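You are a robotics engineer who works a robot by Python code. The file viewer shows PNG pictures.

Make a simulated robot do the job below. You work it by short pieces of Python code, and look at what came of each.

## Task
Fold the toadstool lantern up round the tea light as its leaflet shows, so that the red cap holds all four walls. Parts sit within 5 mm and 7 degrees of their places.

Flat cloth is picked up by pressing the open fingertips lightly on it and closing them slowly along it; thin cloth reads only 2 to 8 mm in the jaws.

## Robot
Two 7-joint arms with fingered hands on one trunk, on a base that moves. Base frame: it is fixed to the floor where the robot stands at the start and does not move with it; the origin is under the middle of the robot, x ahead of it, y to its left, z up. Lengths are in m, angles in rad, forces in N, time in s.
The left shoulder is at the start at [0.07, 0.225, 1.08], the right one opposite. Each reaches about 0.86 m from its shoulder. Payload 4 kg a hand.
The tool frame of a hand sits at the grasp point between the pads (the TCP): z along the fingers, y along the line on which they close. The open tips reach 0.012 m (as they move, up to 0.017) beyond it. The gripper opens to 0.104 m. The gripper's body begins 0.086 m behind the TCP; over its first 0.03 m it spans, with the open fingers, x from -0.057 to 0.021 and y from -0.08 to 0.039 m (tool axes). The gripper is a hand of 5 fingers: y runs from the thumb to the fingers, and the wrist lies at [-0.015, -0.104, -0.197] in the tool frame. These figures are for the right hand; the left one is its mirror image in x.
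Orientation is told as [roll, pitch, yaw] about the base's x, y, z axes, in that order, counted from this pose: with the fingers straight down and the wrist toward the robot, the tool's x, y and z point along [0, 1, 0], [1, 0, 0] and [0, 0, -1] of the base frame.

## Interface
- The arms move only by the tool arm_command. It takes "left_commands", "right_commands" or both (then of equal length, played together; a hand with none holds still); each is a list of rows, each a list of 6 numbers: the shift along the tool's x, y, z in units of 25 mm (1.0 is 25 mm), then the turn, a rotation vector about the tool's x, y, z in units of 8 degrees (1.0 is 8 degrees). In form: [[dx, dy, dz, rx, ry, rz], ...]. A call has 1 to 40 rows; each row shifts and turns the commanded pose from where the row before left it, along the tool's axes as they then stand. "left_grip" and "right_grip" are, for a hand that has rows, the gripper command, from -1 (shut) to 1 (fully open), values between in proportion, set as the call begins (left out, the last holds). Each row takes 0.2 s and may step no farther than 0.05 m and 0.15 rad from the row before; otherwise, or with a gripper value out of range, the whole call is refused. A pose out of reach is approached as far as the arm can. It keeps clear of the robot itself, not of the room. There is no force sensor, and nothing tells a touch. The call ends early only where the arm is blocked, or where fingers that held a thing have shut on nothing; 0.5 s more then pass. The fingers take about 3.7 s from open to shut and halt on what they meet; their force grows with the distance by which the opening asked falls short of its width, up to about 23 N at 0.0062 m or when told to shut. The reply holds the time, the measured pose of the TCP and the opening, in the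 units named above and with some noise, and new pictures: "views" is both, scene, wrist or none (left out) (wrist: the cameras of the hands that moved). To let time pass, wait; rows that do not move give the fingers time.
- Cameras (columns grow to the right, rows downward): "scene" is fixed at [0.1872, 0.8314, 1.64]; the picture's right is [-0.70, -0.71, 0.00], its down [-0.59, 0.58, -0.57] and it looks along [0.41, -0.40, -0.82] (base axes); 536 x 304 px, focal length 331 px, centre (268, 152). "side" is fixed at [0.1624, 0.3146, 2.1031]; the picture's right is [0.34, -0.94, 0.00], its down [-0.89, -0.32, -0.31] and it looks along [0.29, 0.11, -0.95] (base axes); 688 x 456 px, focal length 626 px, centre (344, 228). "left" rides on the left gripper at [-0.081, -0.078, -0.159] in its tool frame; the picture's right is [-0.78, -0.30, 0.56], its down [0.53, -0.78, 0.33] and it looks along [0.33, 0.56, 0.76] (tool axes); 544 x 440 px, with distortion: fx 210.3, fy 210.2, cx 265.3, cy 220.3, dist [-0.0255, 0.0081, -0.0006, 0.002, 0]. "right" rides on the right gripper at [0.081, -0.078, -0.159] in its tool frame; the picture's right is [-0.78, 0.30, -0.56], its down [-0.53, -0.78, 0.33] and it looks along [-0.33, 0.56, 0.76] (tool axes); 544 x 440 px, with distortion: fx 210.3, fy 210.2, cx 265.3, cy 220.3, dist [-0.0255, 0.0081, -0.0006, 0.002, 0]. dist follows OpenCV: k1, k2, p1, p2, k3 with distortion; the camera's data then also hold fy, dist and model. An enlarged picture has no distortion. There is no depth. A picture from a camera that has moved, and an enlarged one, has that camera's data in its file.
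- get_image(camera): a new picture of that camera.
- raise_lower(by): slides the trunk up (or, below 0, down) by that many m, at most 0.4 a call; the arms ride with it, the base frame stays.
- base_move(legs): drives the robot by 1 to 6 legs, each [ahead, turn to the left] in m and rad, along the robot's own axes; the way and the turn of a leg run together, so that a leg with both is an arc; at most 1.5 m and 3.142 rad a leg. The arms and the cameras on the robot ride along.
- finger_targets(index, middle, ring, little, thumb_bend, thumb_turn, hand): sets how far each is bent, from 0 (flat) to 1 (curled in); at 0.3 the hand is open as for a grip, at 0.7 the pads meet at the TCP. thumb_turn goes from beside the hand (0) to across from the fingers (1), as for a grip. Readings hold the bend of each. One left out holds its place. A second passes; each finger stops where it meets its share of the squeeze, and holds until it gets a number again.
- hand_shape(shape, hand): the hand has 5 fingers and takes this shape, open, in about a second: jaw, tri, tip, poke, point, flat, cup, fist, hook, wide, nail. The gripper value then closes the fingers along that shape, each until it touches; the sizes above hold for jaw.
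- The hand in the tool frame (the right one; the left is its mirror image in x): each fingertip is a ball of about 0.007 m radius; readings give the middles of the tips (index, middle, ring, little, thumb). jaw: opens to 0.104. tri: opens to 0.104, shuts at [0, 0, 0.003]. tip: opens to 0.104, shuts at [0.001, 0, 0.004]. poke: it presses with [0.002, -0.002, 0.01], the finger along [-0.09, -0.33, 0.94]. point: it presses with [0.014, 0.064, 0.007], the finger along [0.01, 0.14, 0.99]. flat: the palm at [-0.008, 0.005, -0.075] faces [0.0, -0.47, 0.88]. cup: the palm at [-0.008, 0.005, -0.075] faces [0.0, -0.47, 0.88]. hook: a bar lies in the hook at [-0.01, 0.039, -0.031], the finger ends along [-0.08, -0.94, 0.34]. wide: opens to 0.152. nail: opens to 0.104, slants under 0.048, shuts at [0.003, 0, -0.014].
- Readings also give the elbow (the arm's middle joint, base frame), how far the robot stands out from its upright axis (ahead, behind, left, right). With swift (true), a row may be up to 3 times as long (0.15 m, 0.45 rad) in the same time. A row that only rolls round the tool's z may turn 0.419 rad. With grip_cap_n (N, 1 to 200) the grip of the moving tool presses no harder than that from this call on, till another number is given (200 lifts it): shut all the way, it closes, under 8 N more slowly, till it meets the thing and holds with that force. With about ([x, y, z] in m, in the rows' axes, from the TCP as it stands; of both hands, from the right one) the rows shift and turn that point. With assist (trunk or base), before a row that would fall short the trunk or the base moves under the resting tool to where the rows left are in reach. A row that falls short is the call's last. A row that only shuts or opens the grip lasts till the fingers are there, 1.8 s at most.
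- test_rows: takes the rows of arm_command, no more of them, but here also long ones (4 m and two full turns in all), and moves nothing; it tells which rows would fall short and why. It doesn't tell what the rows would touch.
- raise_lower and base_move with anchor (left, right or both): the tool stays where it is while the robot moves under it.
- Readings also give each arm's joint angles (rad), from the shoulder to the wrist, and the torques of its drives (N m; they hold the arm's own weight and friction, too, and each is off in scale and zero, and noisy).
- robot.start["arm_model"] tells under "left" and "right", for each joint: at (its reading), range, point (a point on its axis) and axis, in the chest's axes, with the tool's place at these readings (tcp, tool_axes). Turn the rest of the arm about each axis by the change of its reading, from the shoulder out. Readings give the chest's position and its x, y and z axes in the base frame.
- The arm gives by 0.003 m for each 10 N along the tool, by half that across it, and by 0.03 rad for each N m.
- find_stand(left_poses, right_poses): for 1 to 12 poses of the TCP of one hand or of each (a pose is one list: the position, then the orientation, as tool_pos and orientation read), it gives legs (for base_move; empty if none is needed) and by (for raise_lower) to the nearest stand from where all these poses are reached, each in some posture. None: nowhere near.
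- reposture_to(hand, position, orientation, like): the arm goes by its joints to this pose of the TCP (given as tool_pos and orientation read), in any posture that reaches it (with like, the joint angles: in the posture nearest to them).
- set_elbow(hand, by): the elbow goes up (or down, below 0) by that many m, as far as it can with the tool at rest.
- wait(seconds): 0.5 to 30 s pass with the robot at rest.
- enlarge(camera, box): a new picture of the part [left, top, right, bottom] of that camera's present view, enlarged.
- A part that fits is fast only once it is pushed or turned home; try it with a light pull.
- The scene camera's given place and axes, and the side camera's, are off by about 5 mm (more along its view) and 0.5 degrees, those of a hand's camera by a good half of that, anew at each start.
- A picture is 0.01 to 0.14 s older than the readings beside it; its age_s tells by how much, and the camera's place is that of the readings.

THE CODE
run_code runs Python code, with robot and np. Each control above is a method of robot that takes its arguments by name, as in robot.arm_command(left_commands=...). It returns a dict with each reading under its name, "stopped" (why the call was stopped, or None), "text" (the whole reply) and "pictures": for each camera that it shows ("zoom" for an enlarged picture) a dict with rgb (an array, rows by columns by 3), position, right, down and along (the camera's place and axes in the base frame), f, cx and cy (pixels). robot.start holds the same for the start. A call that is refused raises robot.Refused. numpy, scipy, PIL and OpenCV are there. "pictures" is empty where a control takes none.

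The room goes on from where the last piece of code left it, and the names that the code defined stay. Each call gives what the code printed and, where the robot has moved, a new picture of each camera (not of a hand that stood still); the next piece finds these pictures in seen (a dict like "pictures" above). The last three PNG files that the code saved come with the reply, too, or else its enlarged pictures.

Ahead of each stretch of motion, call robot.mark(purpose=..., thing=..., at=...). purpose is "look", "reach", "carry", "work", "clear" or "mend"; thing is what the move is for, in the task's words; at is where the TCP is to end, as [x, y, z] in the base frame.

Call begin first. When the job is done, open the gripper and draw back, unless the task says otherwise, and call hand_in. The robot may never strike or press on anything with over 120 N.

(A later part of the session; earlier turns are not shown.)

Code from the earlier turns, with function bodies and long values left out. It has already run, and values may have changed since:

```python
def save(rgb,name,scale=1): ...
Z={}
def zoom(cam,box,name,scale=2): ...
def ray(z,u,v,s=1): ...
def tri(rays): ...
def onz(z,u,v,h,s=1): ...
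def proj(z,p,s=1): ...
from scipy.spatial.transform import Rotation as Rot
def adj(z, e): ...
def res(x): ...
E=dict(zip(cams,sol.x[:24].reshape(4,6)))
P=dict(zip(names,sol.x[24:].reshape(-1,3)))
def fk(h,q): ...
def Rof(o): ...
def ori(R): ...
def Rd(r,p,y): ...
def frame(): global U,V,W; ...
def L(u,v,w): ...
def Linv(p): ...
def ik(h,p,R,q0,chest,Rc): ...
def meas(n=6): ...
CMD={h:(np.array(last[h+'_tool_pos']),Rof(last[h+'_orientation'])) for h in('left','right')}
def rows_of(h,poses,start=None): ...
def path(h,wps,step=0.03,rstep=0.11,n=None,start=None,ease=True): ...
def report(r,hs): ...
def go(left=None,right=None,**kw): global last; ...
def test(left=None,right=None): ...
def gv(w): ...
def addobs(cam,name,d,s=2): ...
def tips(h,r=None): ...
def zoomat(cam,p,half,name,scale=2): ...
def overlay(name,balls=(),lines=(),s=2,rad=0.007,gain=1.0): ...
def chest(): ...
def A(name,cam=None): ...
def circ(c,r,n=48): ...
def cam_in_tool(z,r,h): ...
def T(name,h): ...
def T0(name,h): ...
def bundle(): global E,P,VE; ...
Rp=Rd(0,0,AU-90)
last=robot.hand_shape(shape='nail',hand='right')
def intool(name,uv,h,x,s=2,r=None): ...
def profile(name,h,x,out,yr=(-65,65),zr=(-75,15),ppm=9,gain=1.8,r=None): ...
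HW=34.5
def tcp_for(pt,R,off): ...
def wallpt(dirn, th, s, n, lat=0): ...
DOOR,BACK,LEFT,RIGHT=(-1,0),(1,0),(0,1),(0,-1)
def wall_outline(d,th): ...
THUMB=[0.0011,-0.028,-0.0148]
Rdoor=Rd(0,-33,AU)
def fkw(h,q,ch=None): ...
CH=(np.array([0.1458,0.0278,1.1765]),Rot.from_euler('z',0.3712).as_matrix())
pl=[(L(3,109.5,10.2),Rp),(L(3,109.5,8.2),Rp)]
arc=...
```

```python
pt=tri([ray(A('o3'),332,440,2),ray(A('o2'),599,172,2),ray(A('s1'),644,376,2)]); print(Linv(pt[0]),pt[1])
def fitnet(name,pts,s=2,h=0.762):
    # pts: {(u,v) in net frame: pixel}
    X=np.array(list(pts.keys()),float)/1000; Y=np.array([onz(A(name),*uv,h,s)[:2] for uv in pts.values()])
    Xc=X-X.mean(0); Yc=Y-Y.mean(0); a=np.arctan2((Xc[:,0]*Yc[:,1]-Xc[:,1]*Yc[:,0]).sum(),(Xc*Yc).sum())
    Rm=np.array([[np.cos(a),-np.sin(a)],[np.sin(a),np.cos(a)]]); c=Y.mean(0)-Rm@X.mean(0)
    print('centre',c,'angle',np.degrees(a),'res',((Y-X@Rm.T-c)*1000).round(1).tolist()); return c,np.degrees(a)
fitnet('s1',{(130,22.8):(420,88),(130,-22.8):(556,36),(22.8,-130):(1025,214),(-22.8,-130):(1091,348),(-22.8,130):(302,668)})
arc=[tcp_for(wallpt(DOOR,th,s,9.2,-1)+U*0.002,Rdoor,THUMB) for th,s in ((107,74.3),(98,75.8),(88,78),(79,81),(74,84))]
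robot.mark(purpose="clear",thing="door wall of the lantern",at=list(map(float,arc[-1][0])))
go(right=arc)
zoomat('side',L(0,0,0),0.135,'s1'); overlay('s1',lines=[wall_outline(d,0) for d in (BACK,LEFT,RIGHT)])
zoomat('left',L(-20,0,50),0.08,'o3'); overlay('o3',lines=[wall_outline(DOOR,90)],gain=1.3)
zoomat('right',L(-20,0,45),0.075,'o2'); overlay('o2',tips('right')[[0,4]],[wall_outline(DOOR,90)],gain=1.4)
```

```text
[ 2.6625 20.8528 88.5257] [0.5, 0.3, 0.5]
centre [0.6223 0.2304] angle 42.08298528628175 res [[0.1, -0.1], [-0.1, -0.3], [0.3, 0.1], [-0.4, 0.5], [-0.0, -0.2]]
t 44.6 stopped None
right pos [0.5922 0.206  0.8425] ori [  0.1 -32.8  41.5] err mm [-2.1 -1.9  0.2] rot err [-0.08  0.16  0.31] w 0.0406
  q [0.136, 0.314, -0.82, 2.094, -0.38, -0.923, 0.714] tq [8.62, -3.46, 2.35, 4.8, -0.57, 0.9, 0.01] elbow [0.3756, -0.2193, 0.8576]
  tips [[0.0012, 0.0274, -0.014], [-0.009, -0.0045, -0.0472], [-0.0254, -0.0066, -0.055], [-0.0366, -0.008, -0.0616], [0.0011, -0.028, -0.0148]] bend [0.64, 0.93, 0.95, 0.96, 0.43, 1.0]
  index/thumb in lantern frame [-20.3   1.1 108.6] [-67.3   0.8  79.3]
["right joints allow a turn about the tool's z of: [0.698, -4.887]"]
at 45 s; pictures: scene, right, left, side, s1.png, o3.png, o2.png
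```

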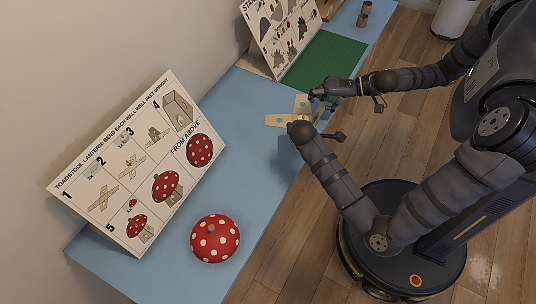

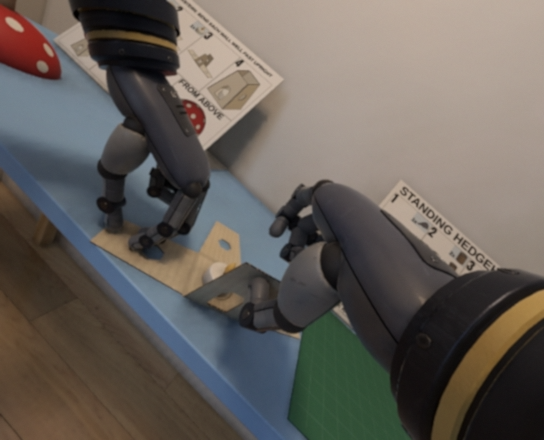

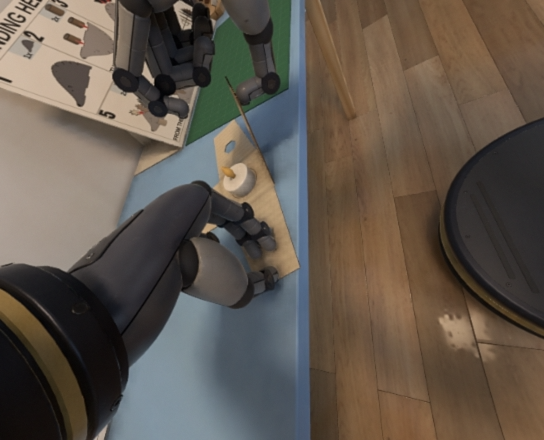

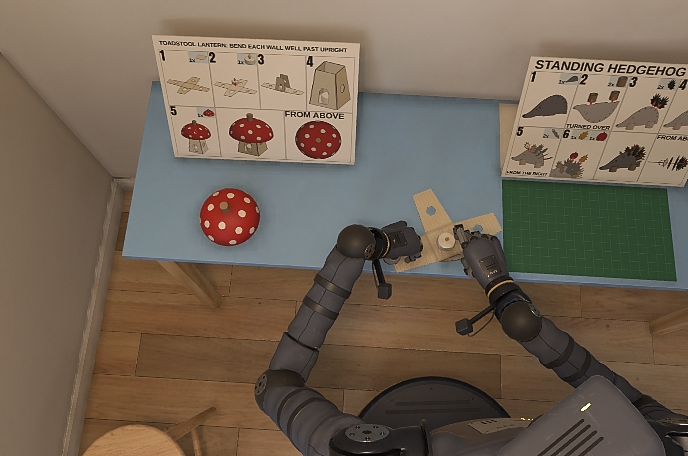

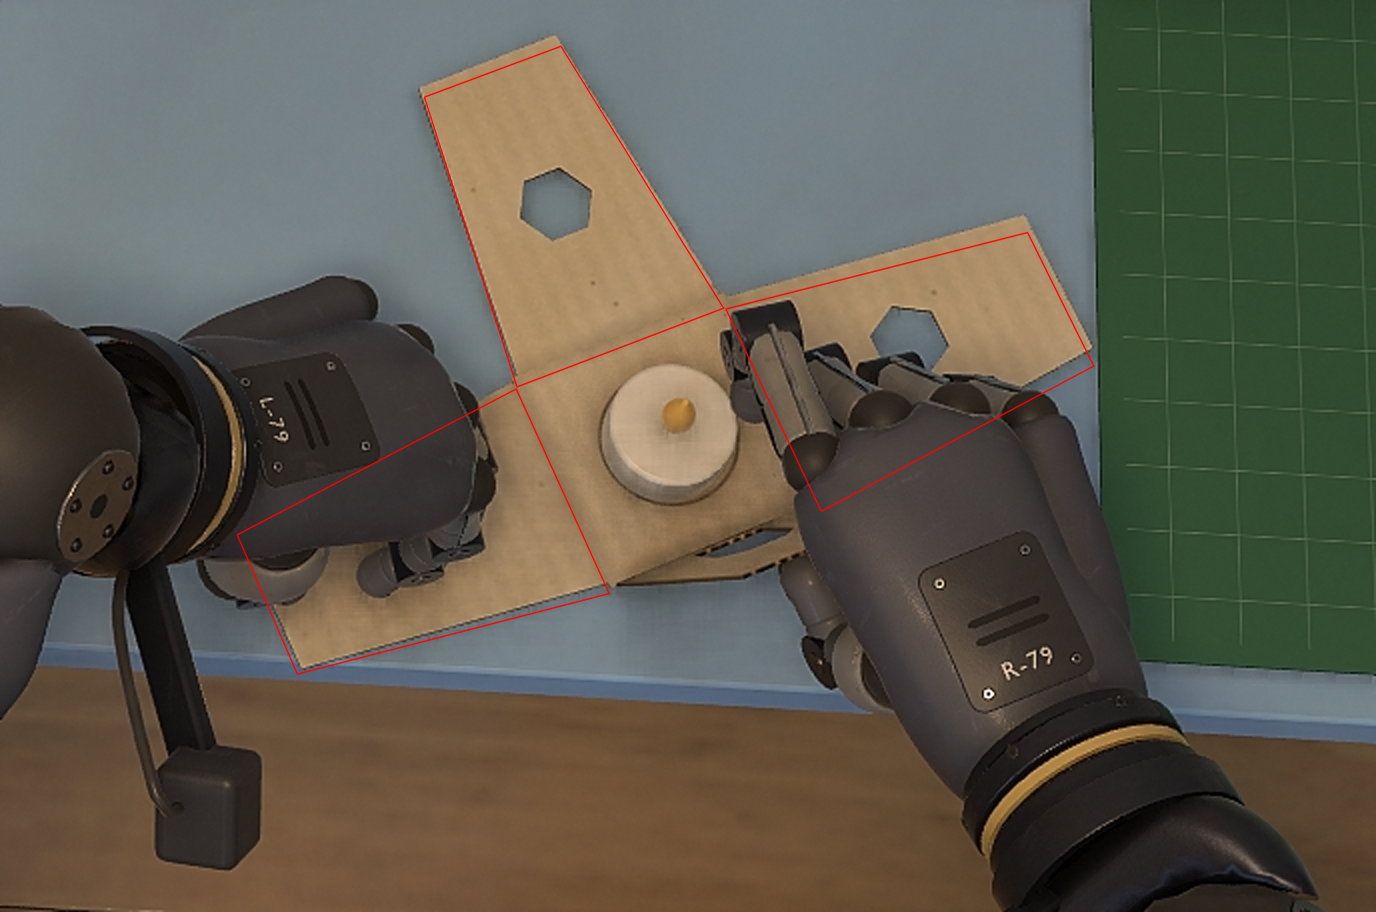

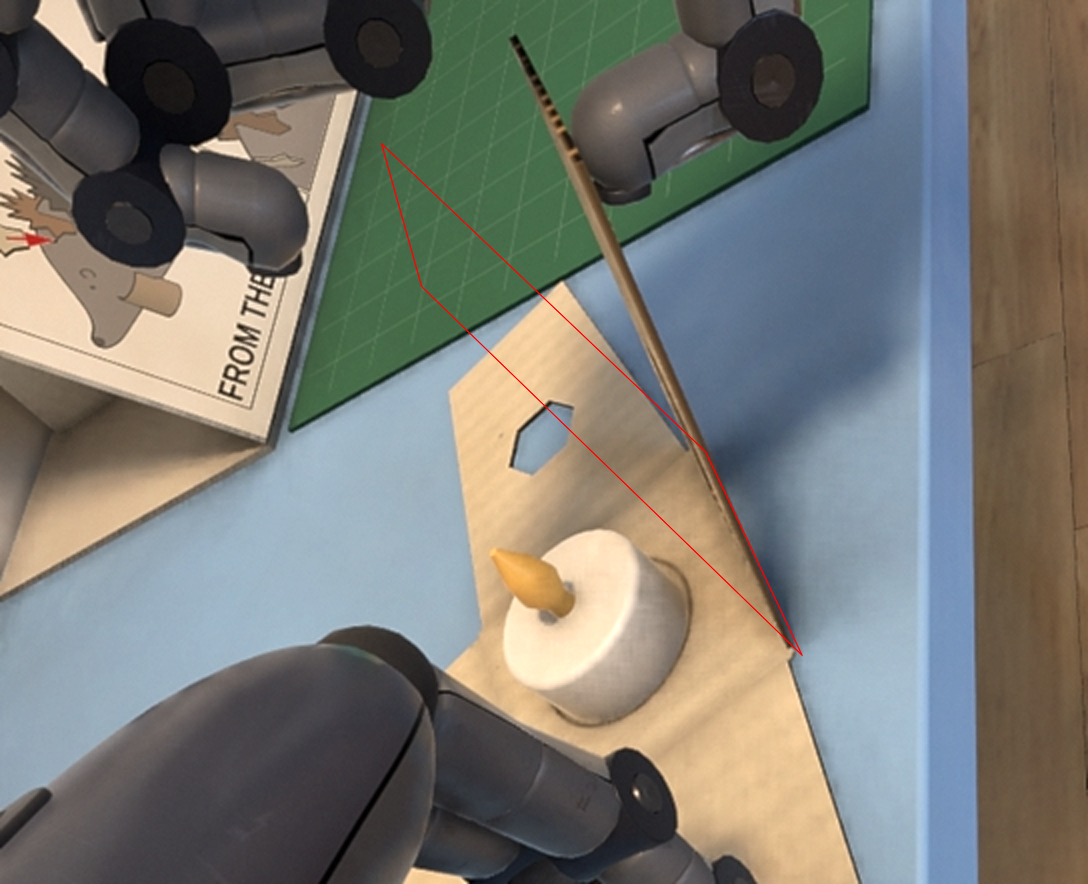

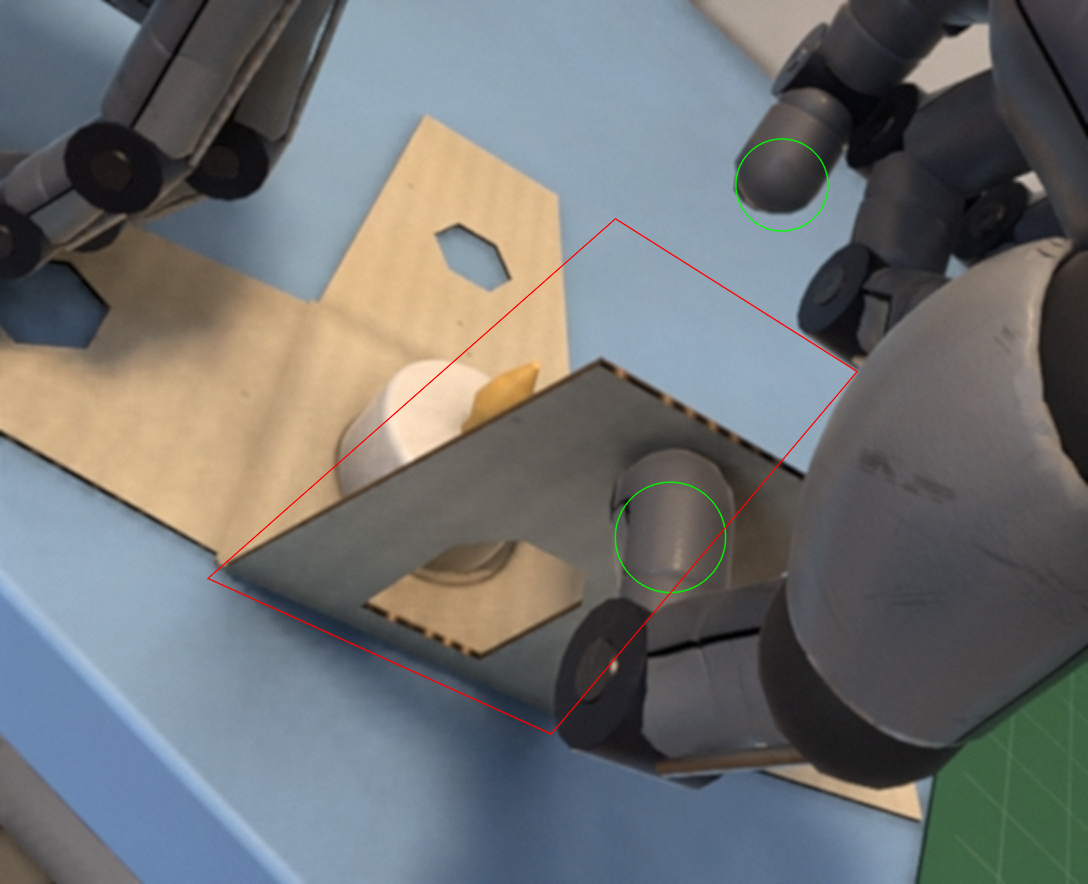

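```python
CEN=np.array([0.6218,0.2308,0.7605]); AU=42.1; frame()
pt=tri([ray(A('o3'),575,155,2),ray(A('o2'),600,361,2),ray(A('s1'),746,577,2)]); print(Linv(pt[0]),pt[1])
arc=[tcp_for(wallpt(DOOR,th,84-0.16*(th-74),9.2+max(0,th-110)*0.06,-0.5),Rdoor,THUMB) for th in (79,89,100,110,118,123,126,127.5,127.5)]
robot.mark(purpose="work",thing="door wall of the lantern",at=list(map(float,arc[-1][0])))
go(right=arc)
zoomat('side',L(0,0,0),0.135,'s1'); overlay('s1',lines=[wall_outline(d,0) for d in (BACK,LEFT,RIGHT)])
zoomat('left',L(0,0,45),0.07,'o3'); overlay('o3',lines=[wall_outline(DOOR,127.5)],gain=1.3)
zoomat('right',L(-10,0,40),0.06,'o2'); overlay('o2',tips('right')[[0,4]],[wall_outline(DOOR,127.5)],gain=1.4)
```

```text
[-63.8268  22.9207  92.8147] [0.4, 1.0, 0.9]
t 46.6 stopped None
right pos [0.6483 0.2517 0.8321] ori [  0.  -32.8  41.5] err mm [-0.1 -1.6  1.9] rot err [-0.15  0.17  0.28] w 0.0406
  q [0.295, 0.222, -0.813, 1.845, -0.318, -0.841, 0.714] tq [10.8, -4.97, 3.35, 4.77, -0.59, 1.0, 0.0] elbow [0.4168, -0.1702, 0.8651]
  tips [[0.0012, 0.0274, -0.014], [-0.009, -0.0045, -0.0472], [-0.0254, -0.0066, -0.055], [-0.0366, -0.008, -0.0616], [0.0011, -0.028, -0.0148]] bend [0.64, 0.93, 0.95, 0.96, 0.43, 1.0]
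  index/thumb in lantern frame [49.1 -1.2 98.2] [ 2.1 -0.8 68.9]
["right joints allow a turn about the tool's z of: [0.524, -1.396]"]
at 47 s; pictures: scene, right, side, s1.png, o3.png, o2.png
```

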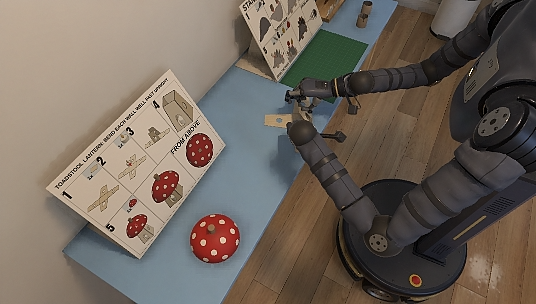

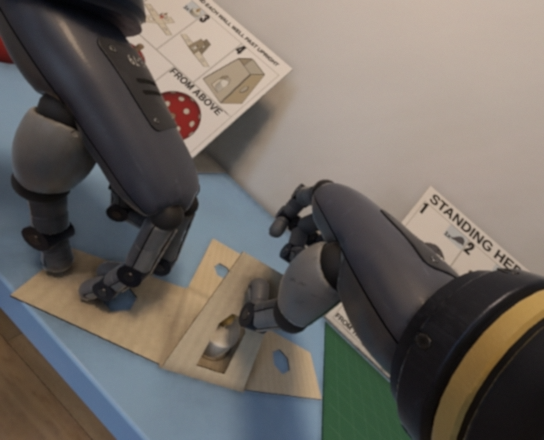

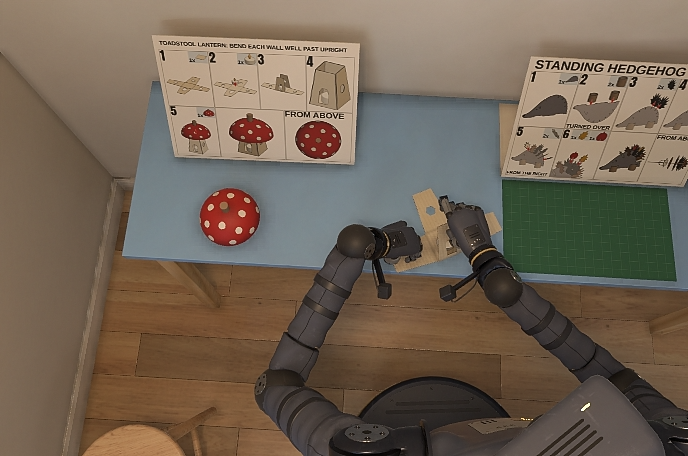

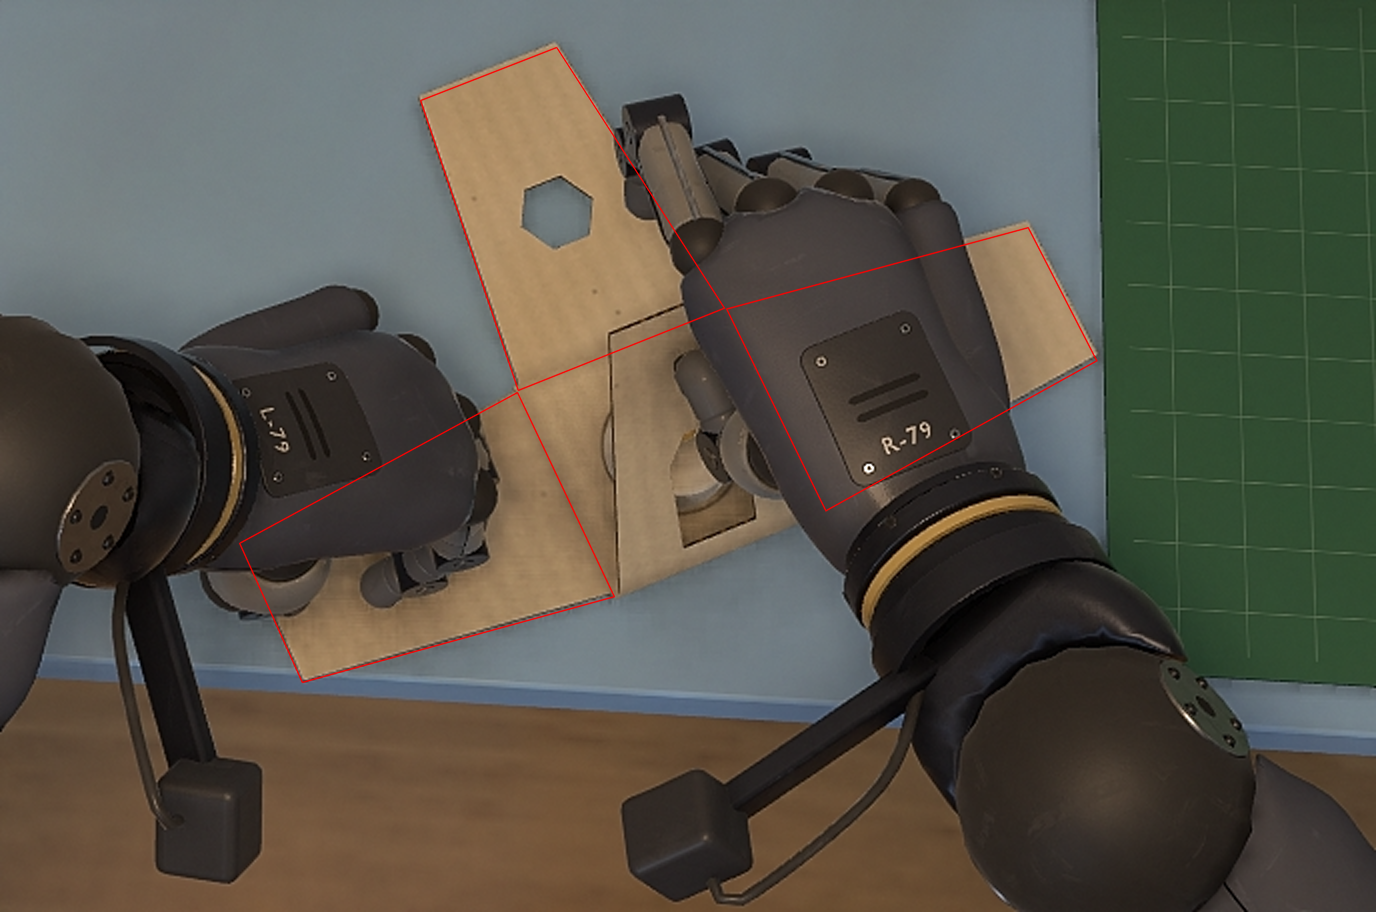

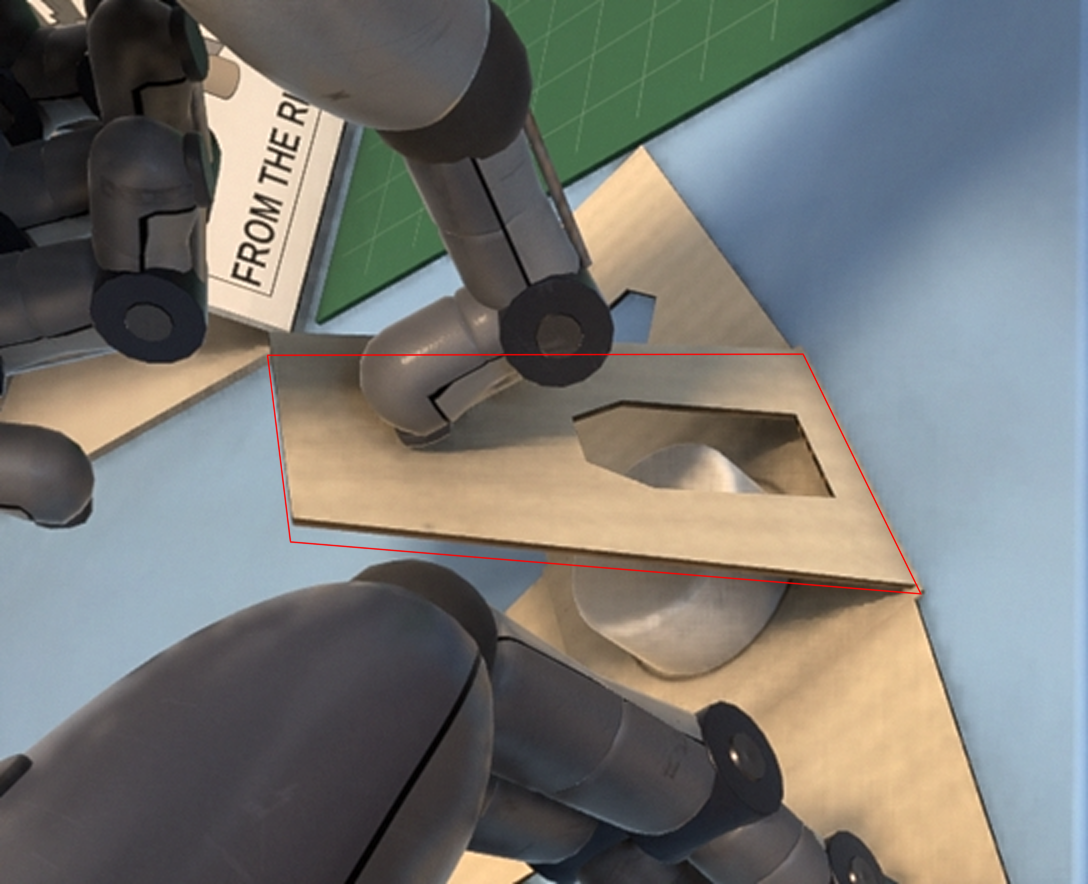

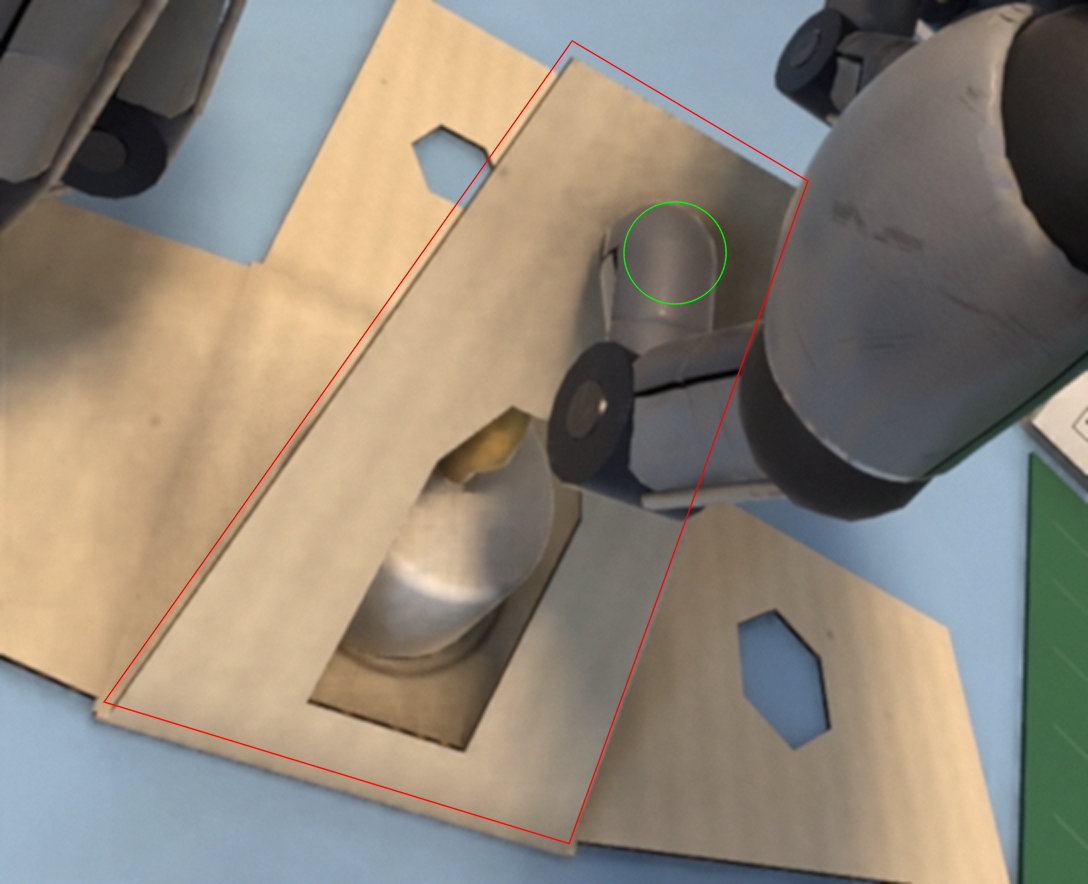

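```python
def ang(p,d):
    q=Linv(p); rr=q[0]*d[0]+q[1]*d[1]-HW; return round(float(np.degrees(np.arctan2(q[2]-0.75,rr))),1),round(float(np.hypot(q[2]-0.75,rr)),1),q.round(1)
pt=tri([ray(A('o3'),293,521,2),ray(A('o2'),573,59,2),ray(A('s1'),609,334,2)]); print(ang(pt[0],DOOR),pt[1])
zs=adj(Z['side_net'],E['side']); c0=P['c']; a0=np.radians(41.2); U0=np.array([np.cos(a0),np.sin(a0),0]); V0=np.array([-U0[1],U0[0],0])
for nm,pts in {'door':[(682,579),(749,554),(790,642),(788,679),(753,692),(723,671)],'backwin':[(561,192),(590,208),(589,244),(554,259),(524,238),(528,205)]}.items():
    print(nm,[((np.array([(onz(zs,*p,0.762,2)-c0)@U0,(onz(zs,*p,0.762,2)-c0)@V0]))*1000).round(1).tolist() for p in pts])
```

```text
(126.3, 94.0, array([21.2, 21.8, 76.5])) [1.0, 1.1, 0.6]
door [[-42.8, 11.4], [-43.1, -11.8], [-73.9, -11.8], [-84.6, -6.2], [-84.3, 5.8], [-74.7, 11.8]]
backwin [[90.3, -6.0], [81.8, -12.5], [70.6, -7.2], [70.0, 5.5], [80.2, 11.6], [90.1, 5.8]]
at 47 s; pictures: none, as the robot has not moved
```

```python
f=lambda th: tcp_for(wallpt(DOOR,th,84-0.16*(th-74),9.2+max(0,th-110)*0.06,-0.5),Rdoor,THUMB)
arc=[f(th) for th in (129.3,129.3,129.3,125,116,105,94,83,73,66)]
go(right=arc)
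zoomat('side',L(0,0,0),0.1,'s1'); overlay('s1',lines=[wall_outline(d,0) for d in (BACK,LEFT,RIGHT)])
zoomat('left',L(-20,0,50),0.08,'o3'); overlay('o3',lines=[wall_outline(DOOR,85)],gain=1.3)
zoomat('right',L(-20,0,45),0.075,'o2'); overlay('o2',tips('right')[[0,4]],[wall_outline(DOOR,85)],gain=1.4)
```

```text
t 48.9 stopped None
right pos [0.5873 0.2    0.8375] ori [  0.1 -33.   41.4] err mm [-1.1  0.9 -0.8] rot err [0.04 0.03 0.26] w 0.0406
  q [0.11, 0.335, -0.826, 2.107, -0.403, -0.908, 0.735] tq [7.62, -3.78, 2.86, 4.82, -0.54, 0.92, -0.01] elbow [0.3756, -0.2265, 0.8583]
  tips [[0.0012, 0.0274, -0.014], [-0.009, -0.0045, -0.0472], [-0.0254, -0.0066, -0.055], [-0.0366, -0.008, -0.0616], [0.0011, -0.028, -0.0148]] bend [0.64, 0.93, 0.95, 0.96, 0.43, 1.0]
  index/thumb in lantern frame [-30.9   1.3 103.7] [-77.8   1.7  74.2]
["right joints allow a turn about the tool's z of: [0.698, -4.712]"]
at 49 s; pictures: scene, right, side, s1.png, o3.png, o2.png
```

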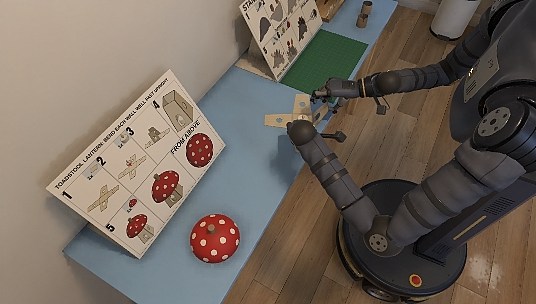

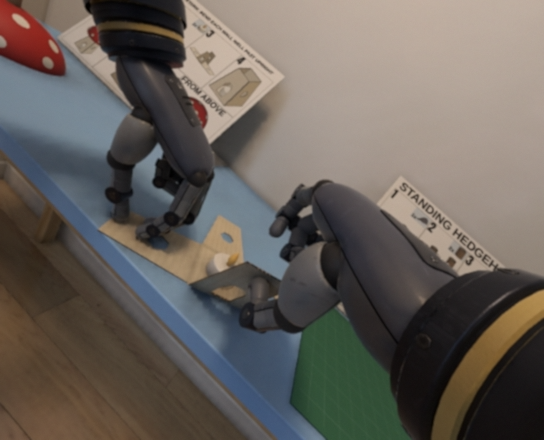

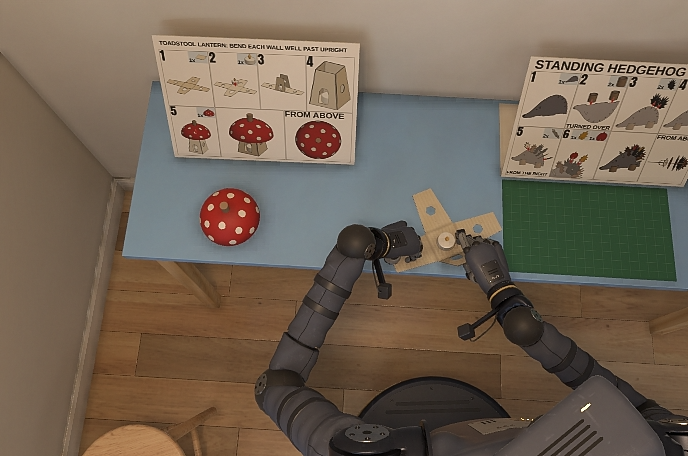

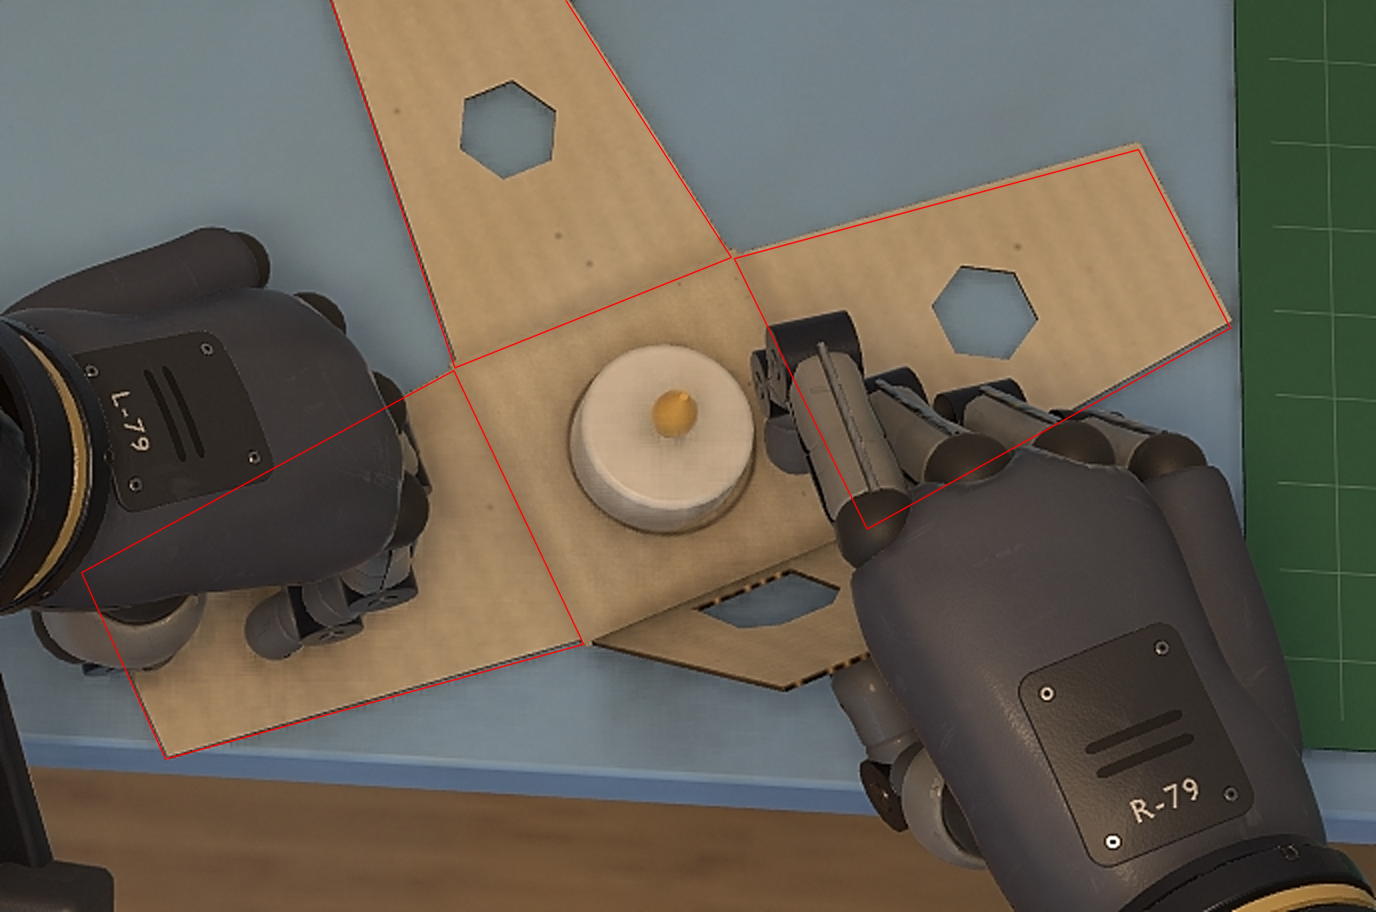

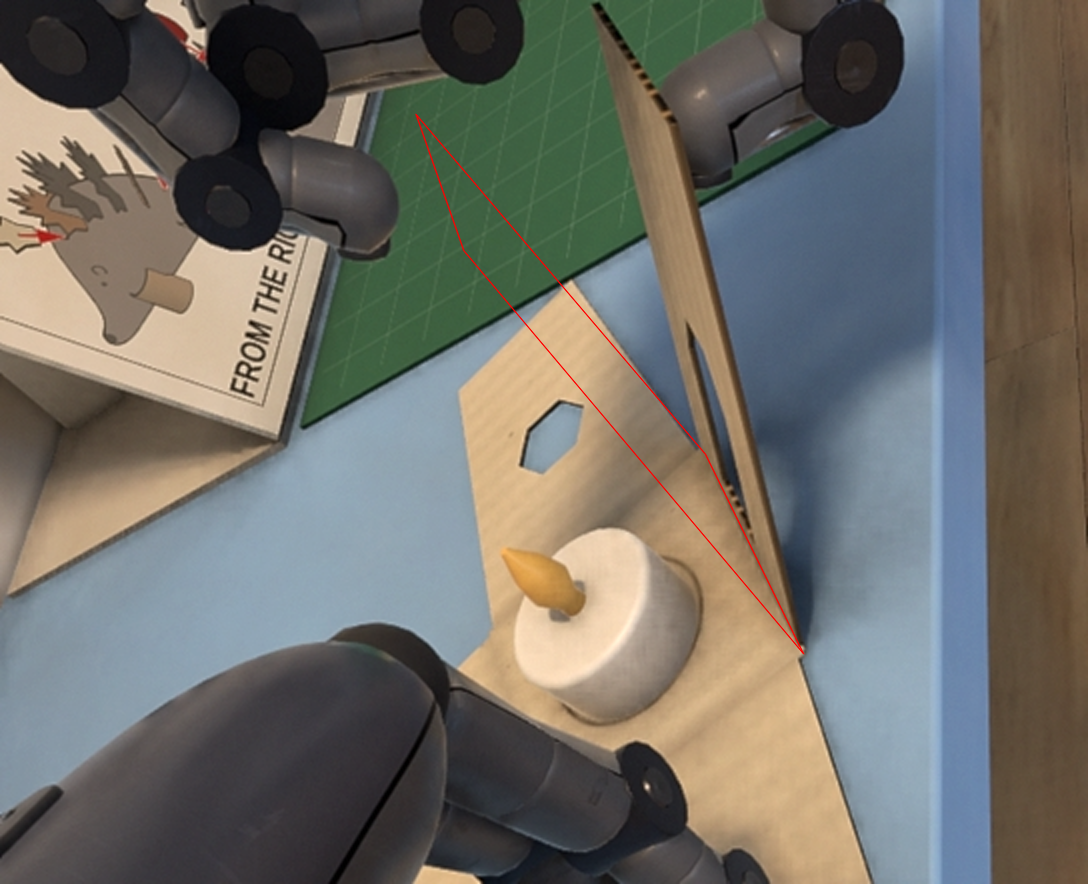

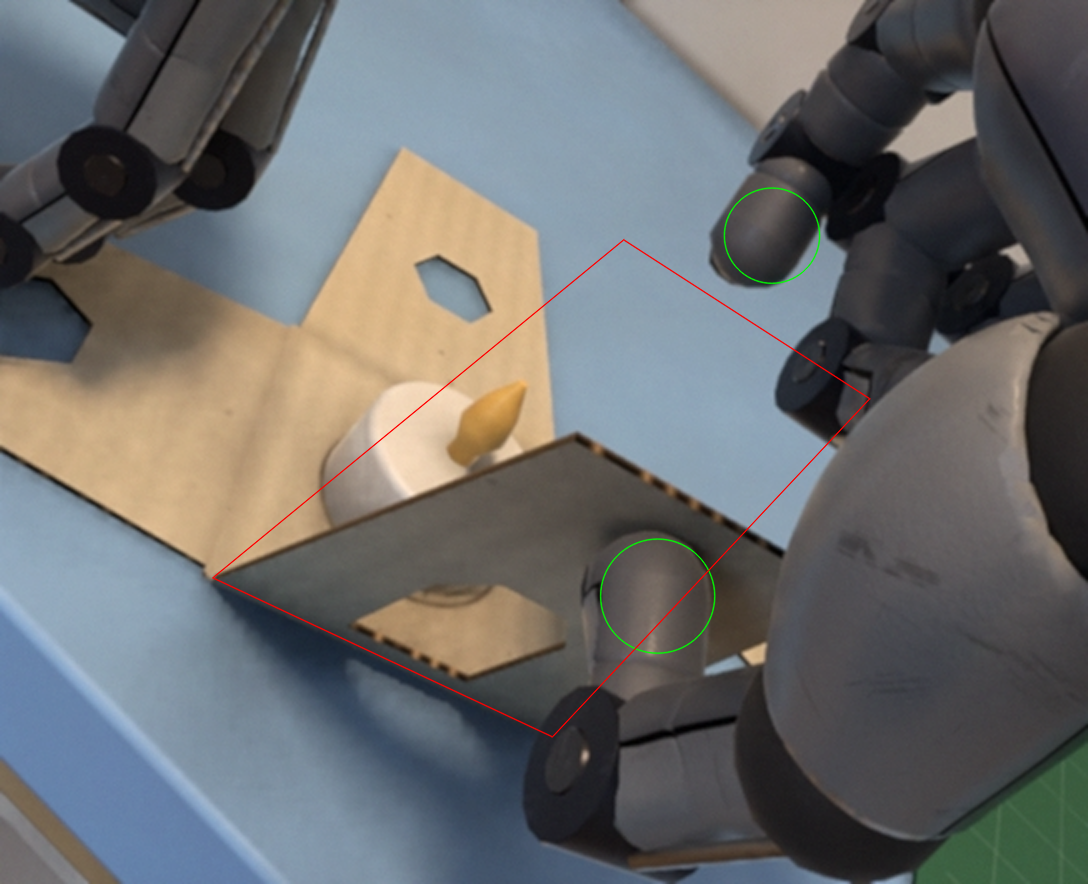

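```python
pt=tri([ray(A('o3'),673,120,2),ray(A('o2'),577,434,2),ray(A('s1'),786,689,2)]); print(ang(pt[0],DOOR),pt[1])
th=np.radians(ang(pt[0],DOOR)[0]); q=Linv(tips('right')[4]); print('n',(-q[0]-HW)*np.sin(th)-(q[2]-0.75)*np.cos(th))
zoomat('scene',tips('right')[4],0.06,'s2'); zoomat('left',tips('right')[4],0.03,'o1'); zoomat('side',tips('right')[4],0.06,'s1')
```

```text
(64.9, 95.6, array([-75. ,  22.5,  87.3])) [0.5, 1.0, 0.8]
n 8.048266666565635
at 49 s; pictures: s2.png, o1.png, s1.png
```

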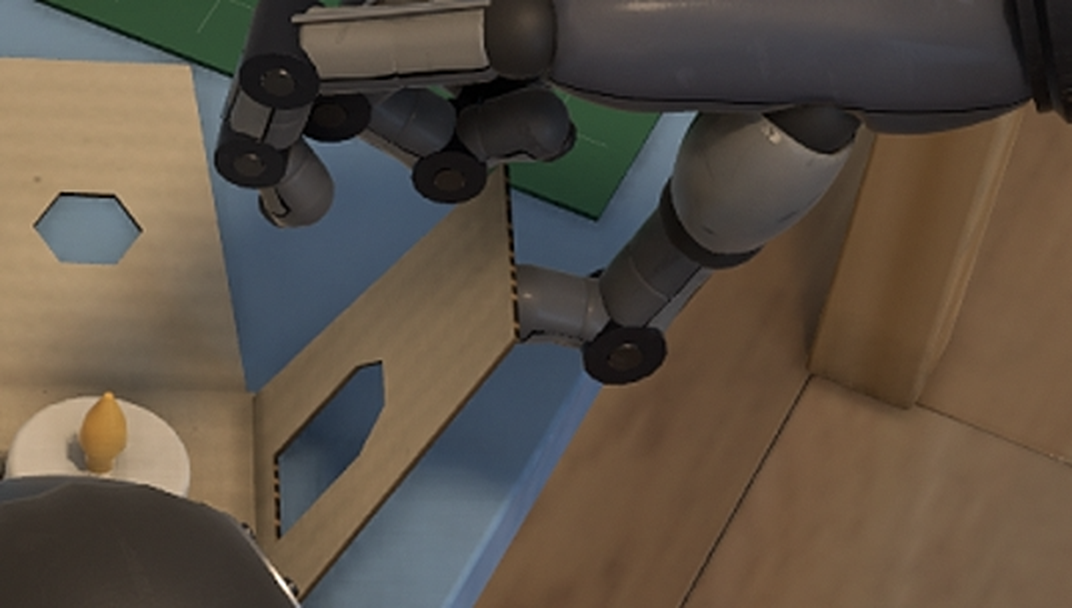

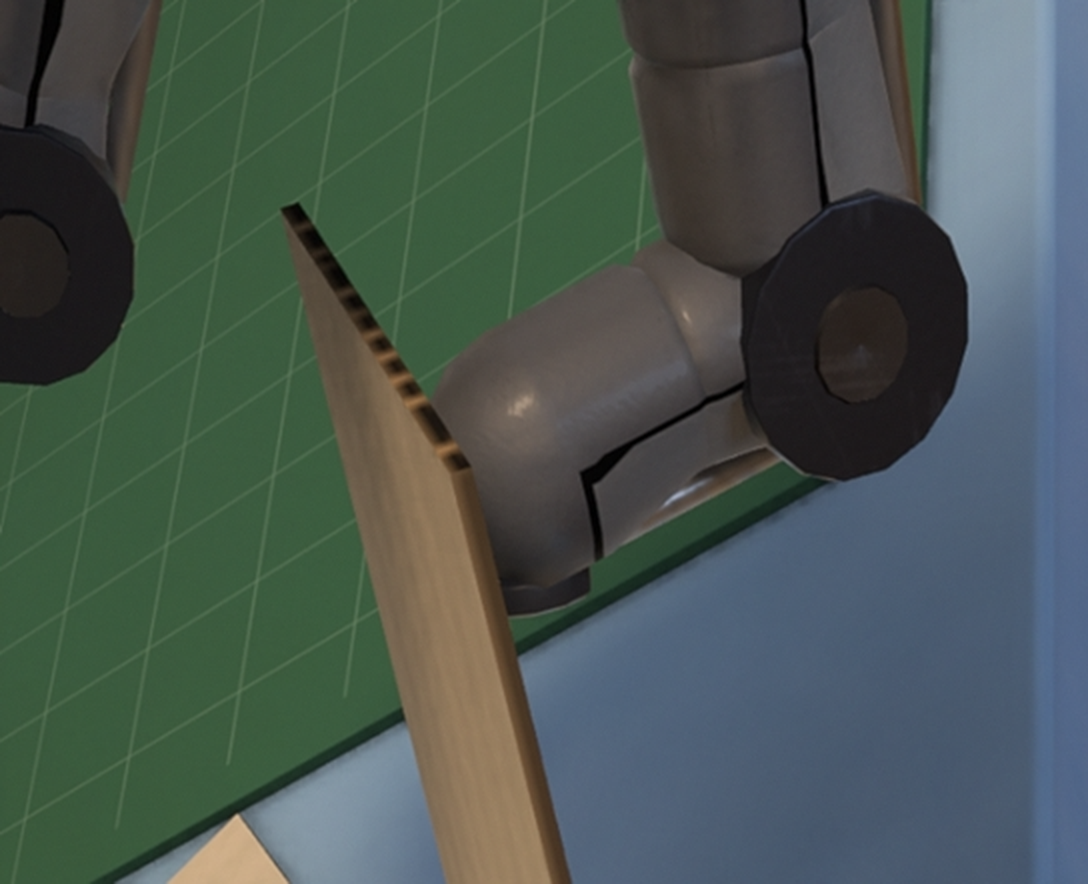

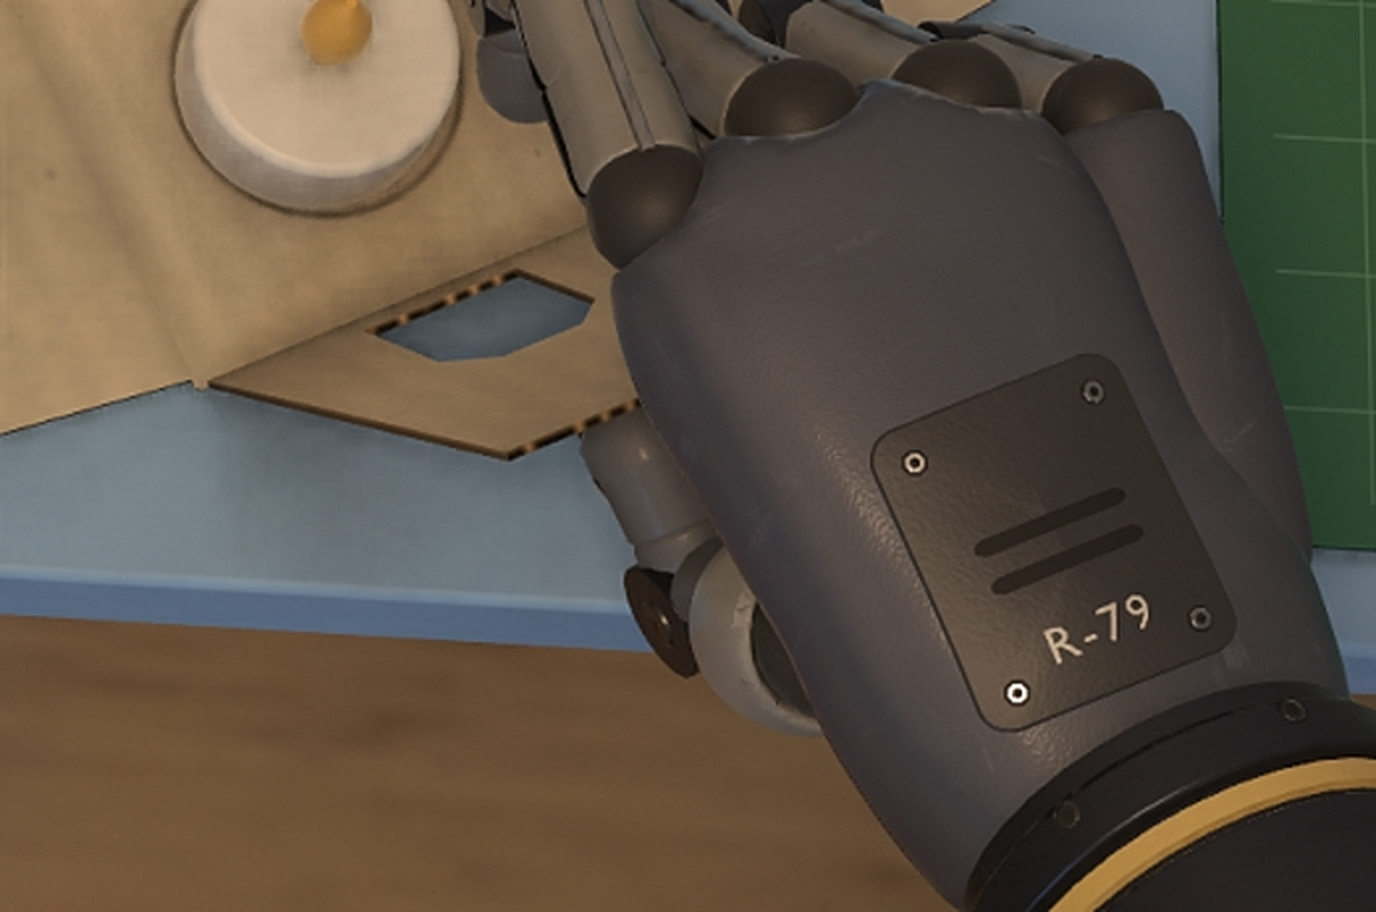

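```python
arc=[tcp_for(wallpt(DOOR,th,s,9.2,-0.5),Rdoor,THUMB) for th,s in ((61,88),(55,90),(52,90))]
robot.mark(purpose="clear",thing="door wall of the lantern",at=list(map(float,arc[-1][0])))
go(right=arc)
zoomat('left',L(-60,0,50),0.08,'o3'); overlay('o3',lines=[wall_outline(DOOR,65),wall_outline(DOOR,51)],gain=1.3)
zoomat('scene',L(-60,0,50),0.07,'s2'); overlay('s2',lines=[wall_outline(DOOR,65),wall_outline(DOOR,51)],gain=1.3)
```

```text
t 49.8 stopped None
right pos [0.5745 0.1848 0.8276] ori [  0.1 -32.8  41.5] err mm [ 0.7 -1.2 -1.7] rot err [-0.08  0.23  0.34] w 0.0406
  q [0.045, 0.361, -0.822, 2.136, -0.447, -0.881, 0.754] tq [7.42, -2.83, 2.27, 5.14, -0.6, 0.96, 0.03] elbow [0.3562, -0.2422, 0.8569]
  tips [[0.0012, 0.0274, -0.014], [-0.009, -0.0045, -0.0472], [-0.0254, -0.0066, -0.055], [-0.0366, -0.008, -0.0616], [0.0011, -0.028, -0.0148]] bend [0.64, 0.93, 0.95, 0.96, 0.43, 1.0]
  index/thumb in lantern frame [-50.5  -1.4  93.7] [-97.5  -1.   64.4]
["right joints allow a turn about the tool's z of: [0.698, -4.538]"]
at 50 s; pictures: scene, right, side, o3.png, s2.png
```

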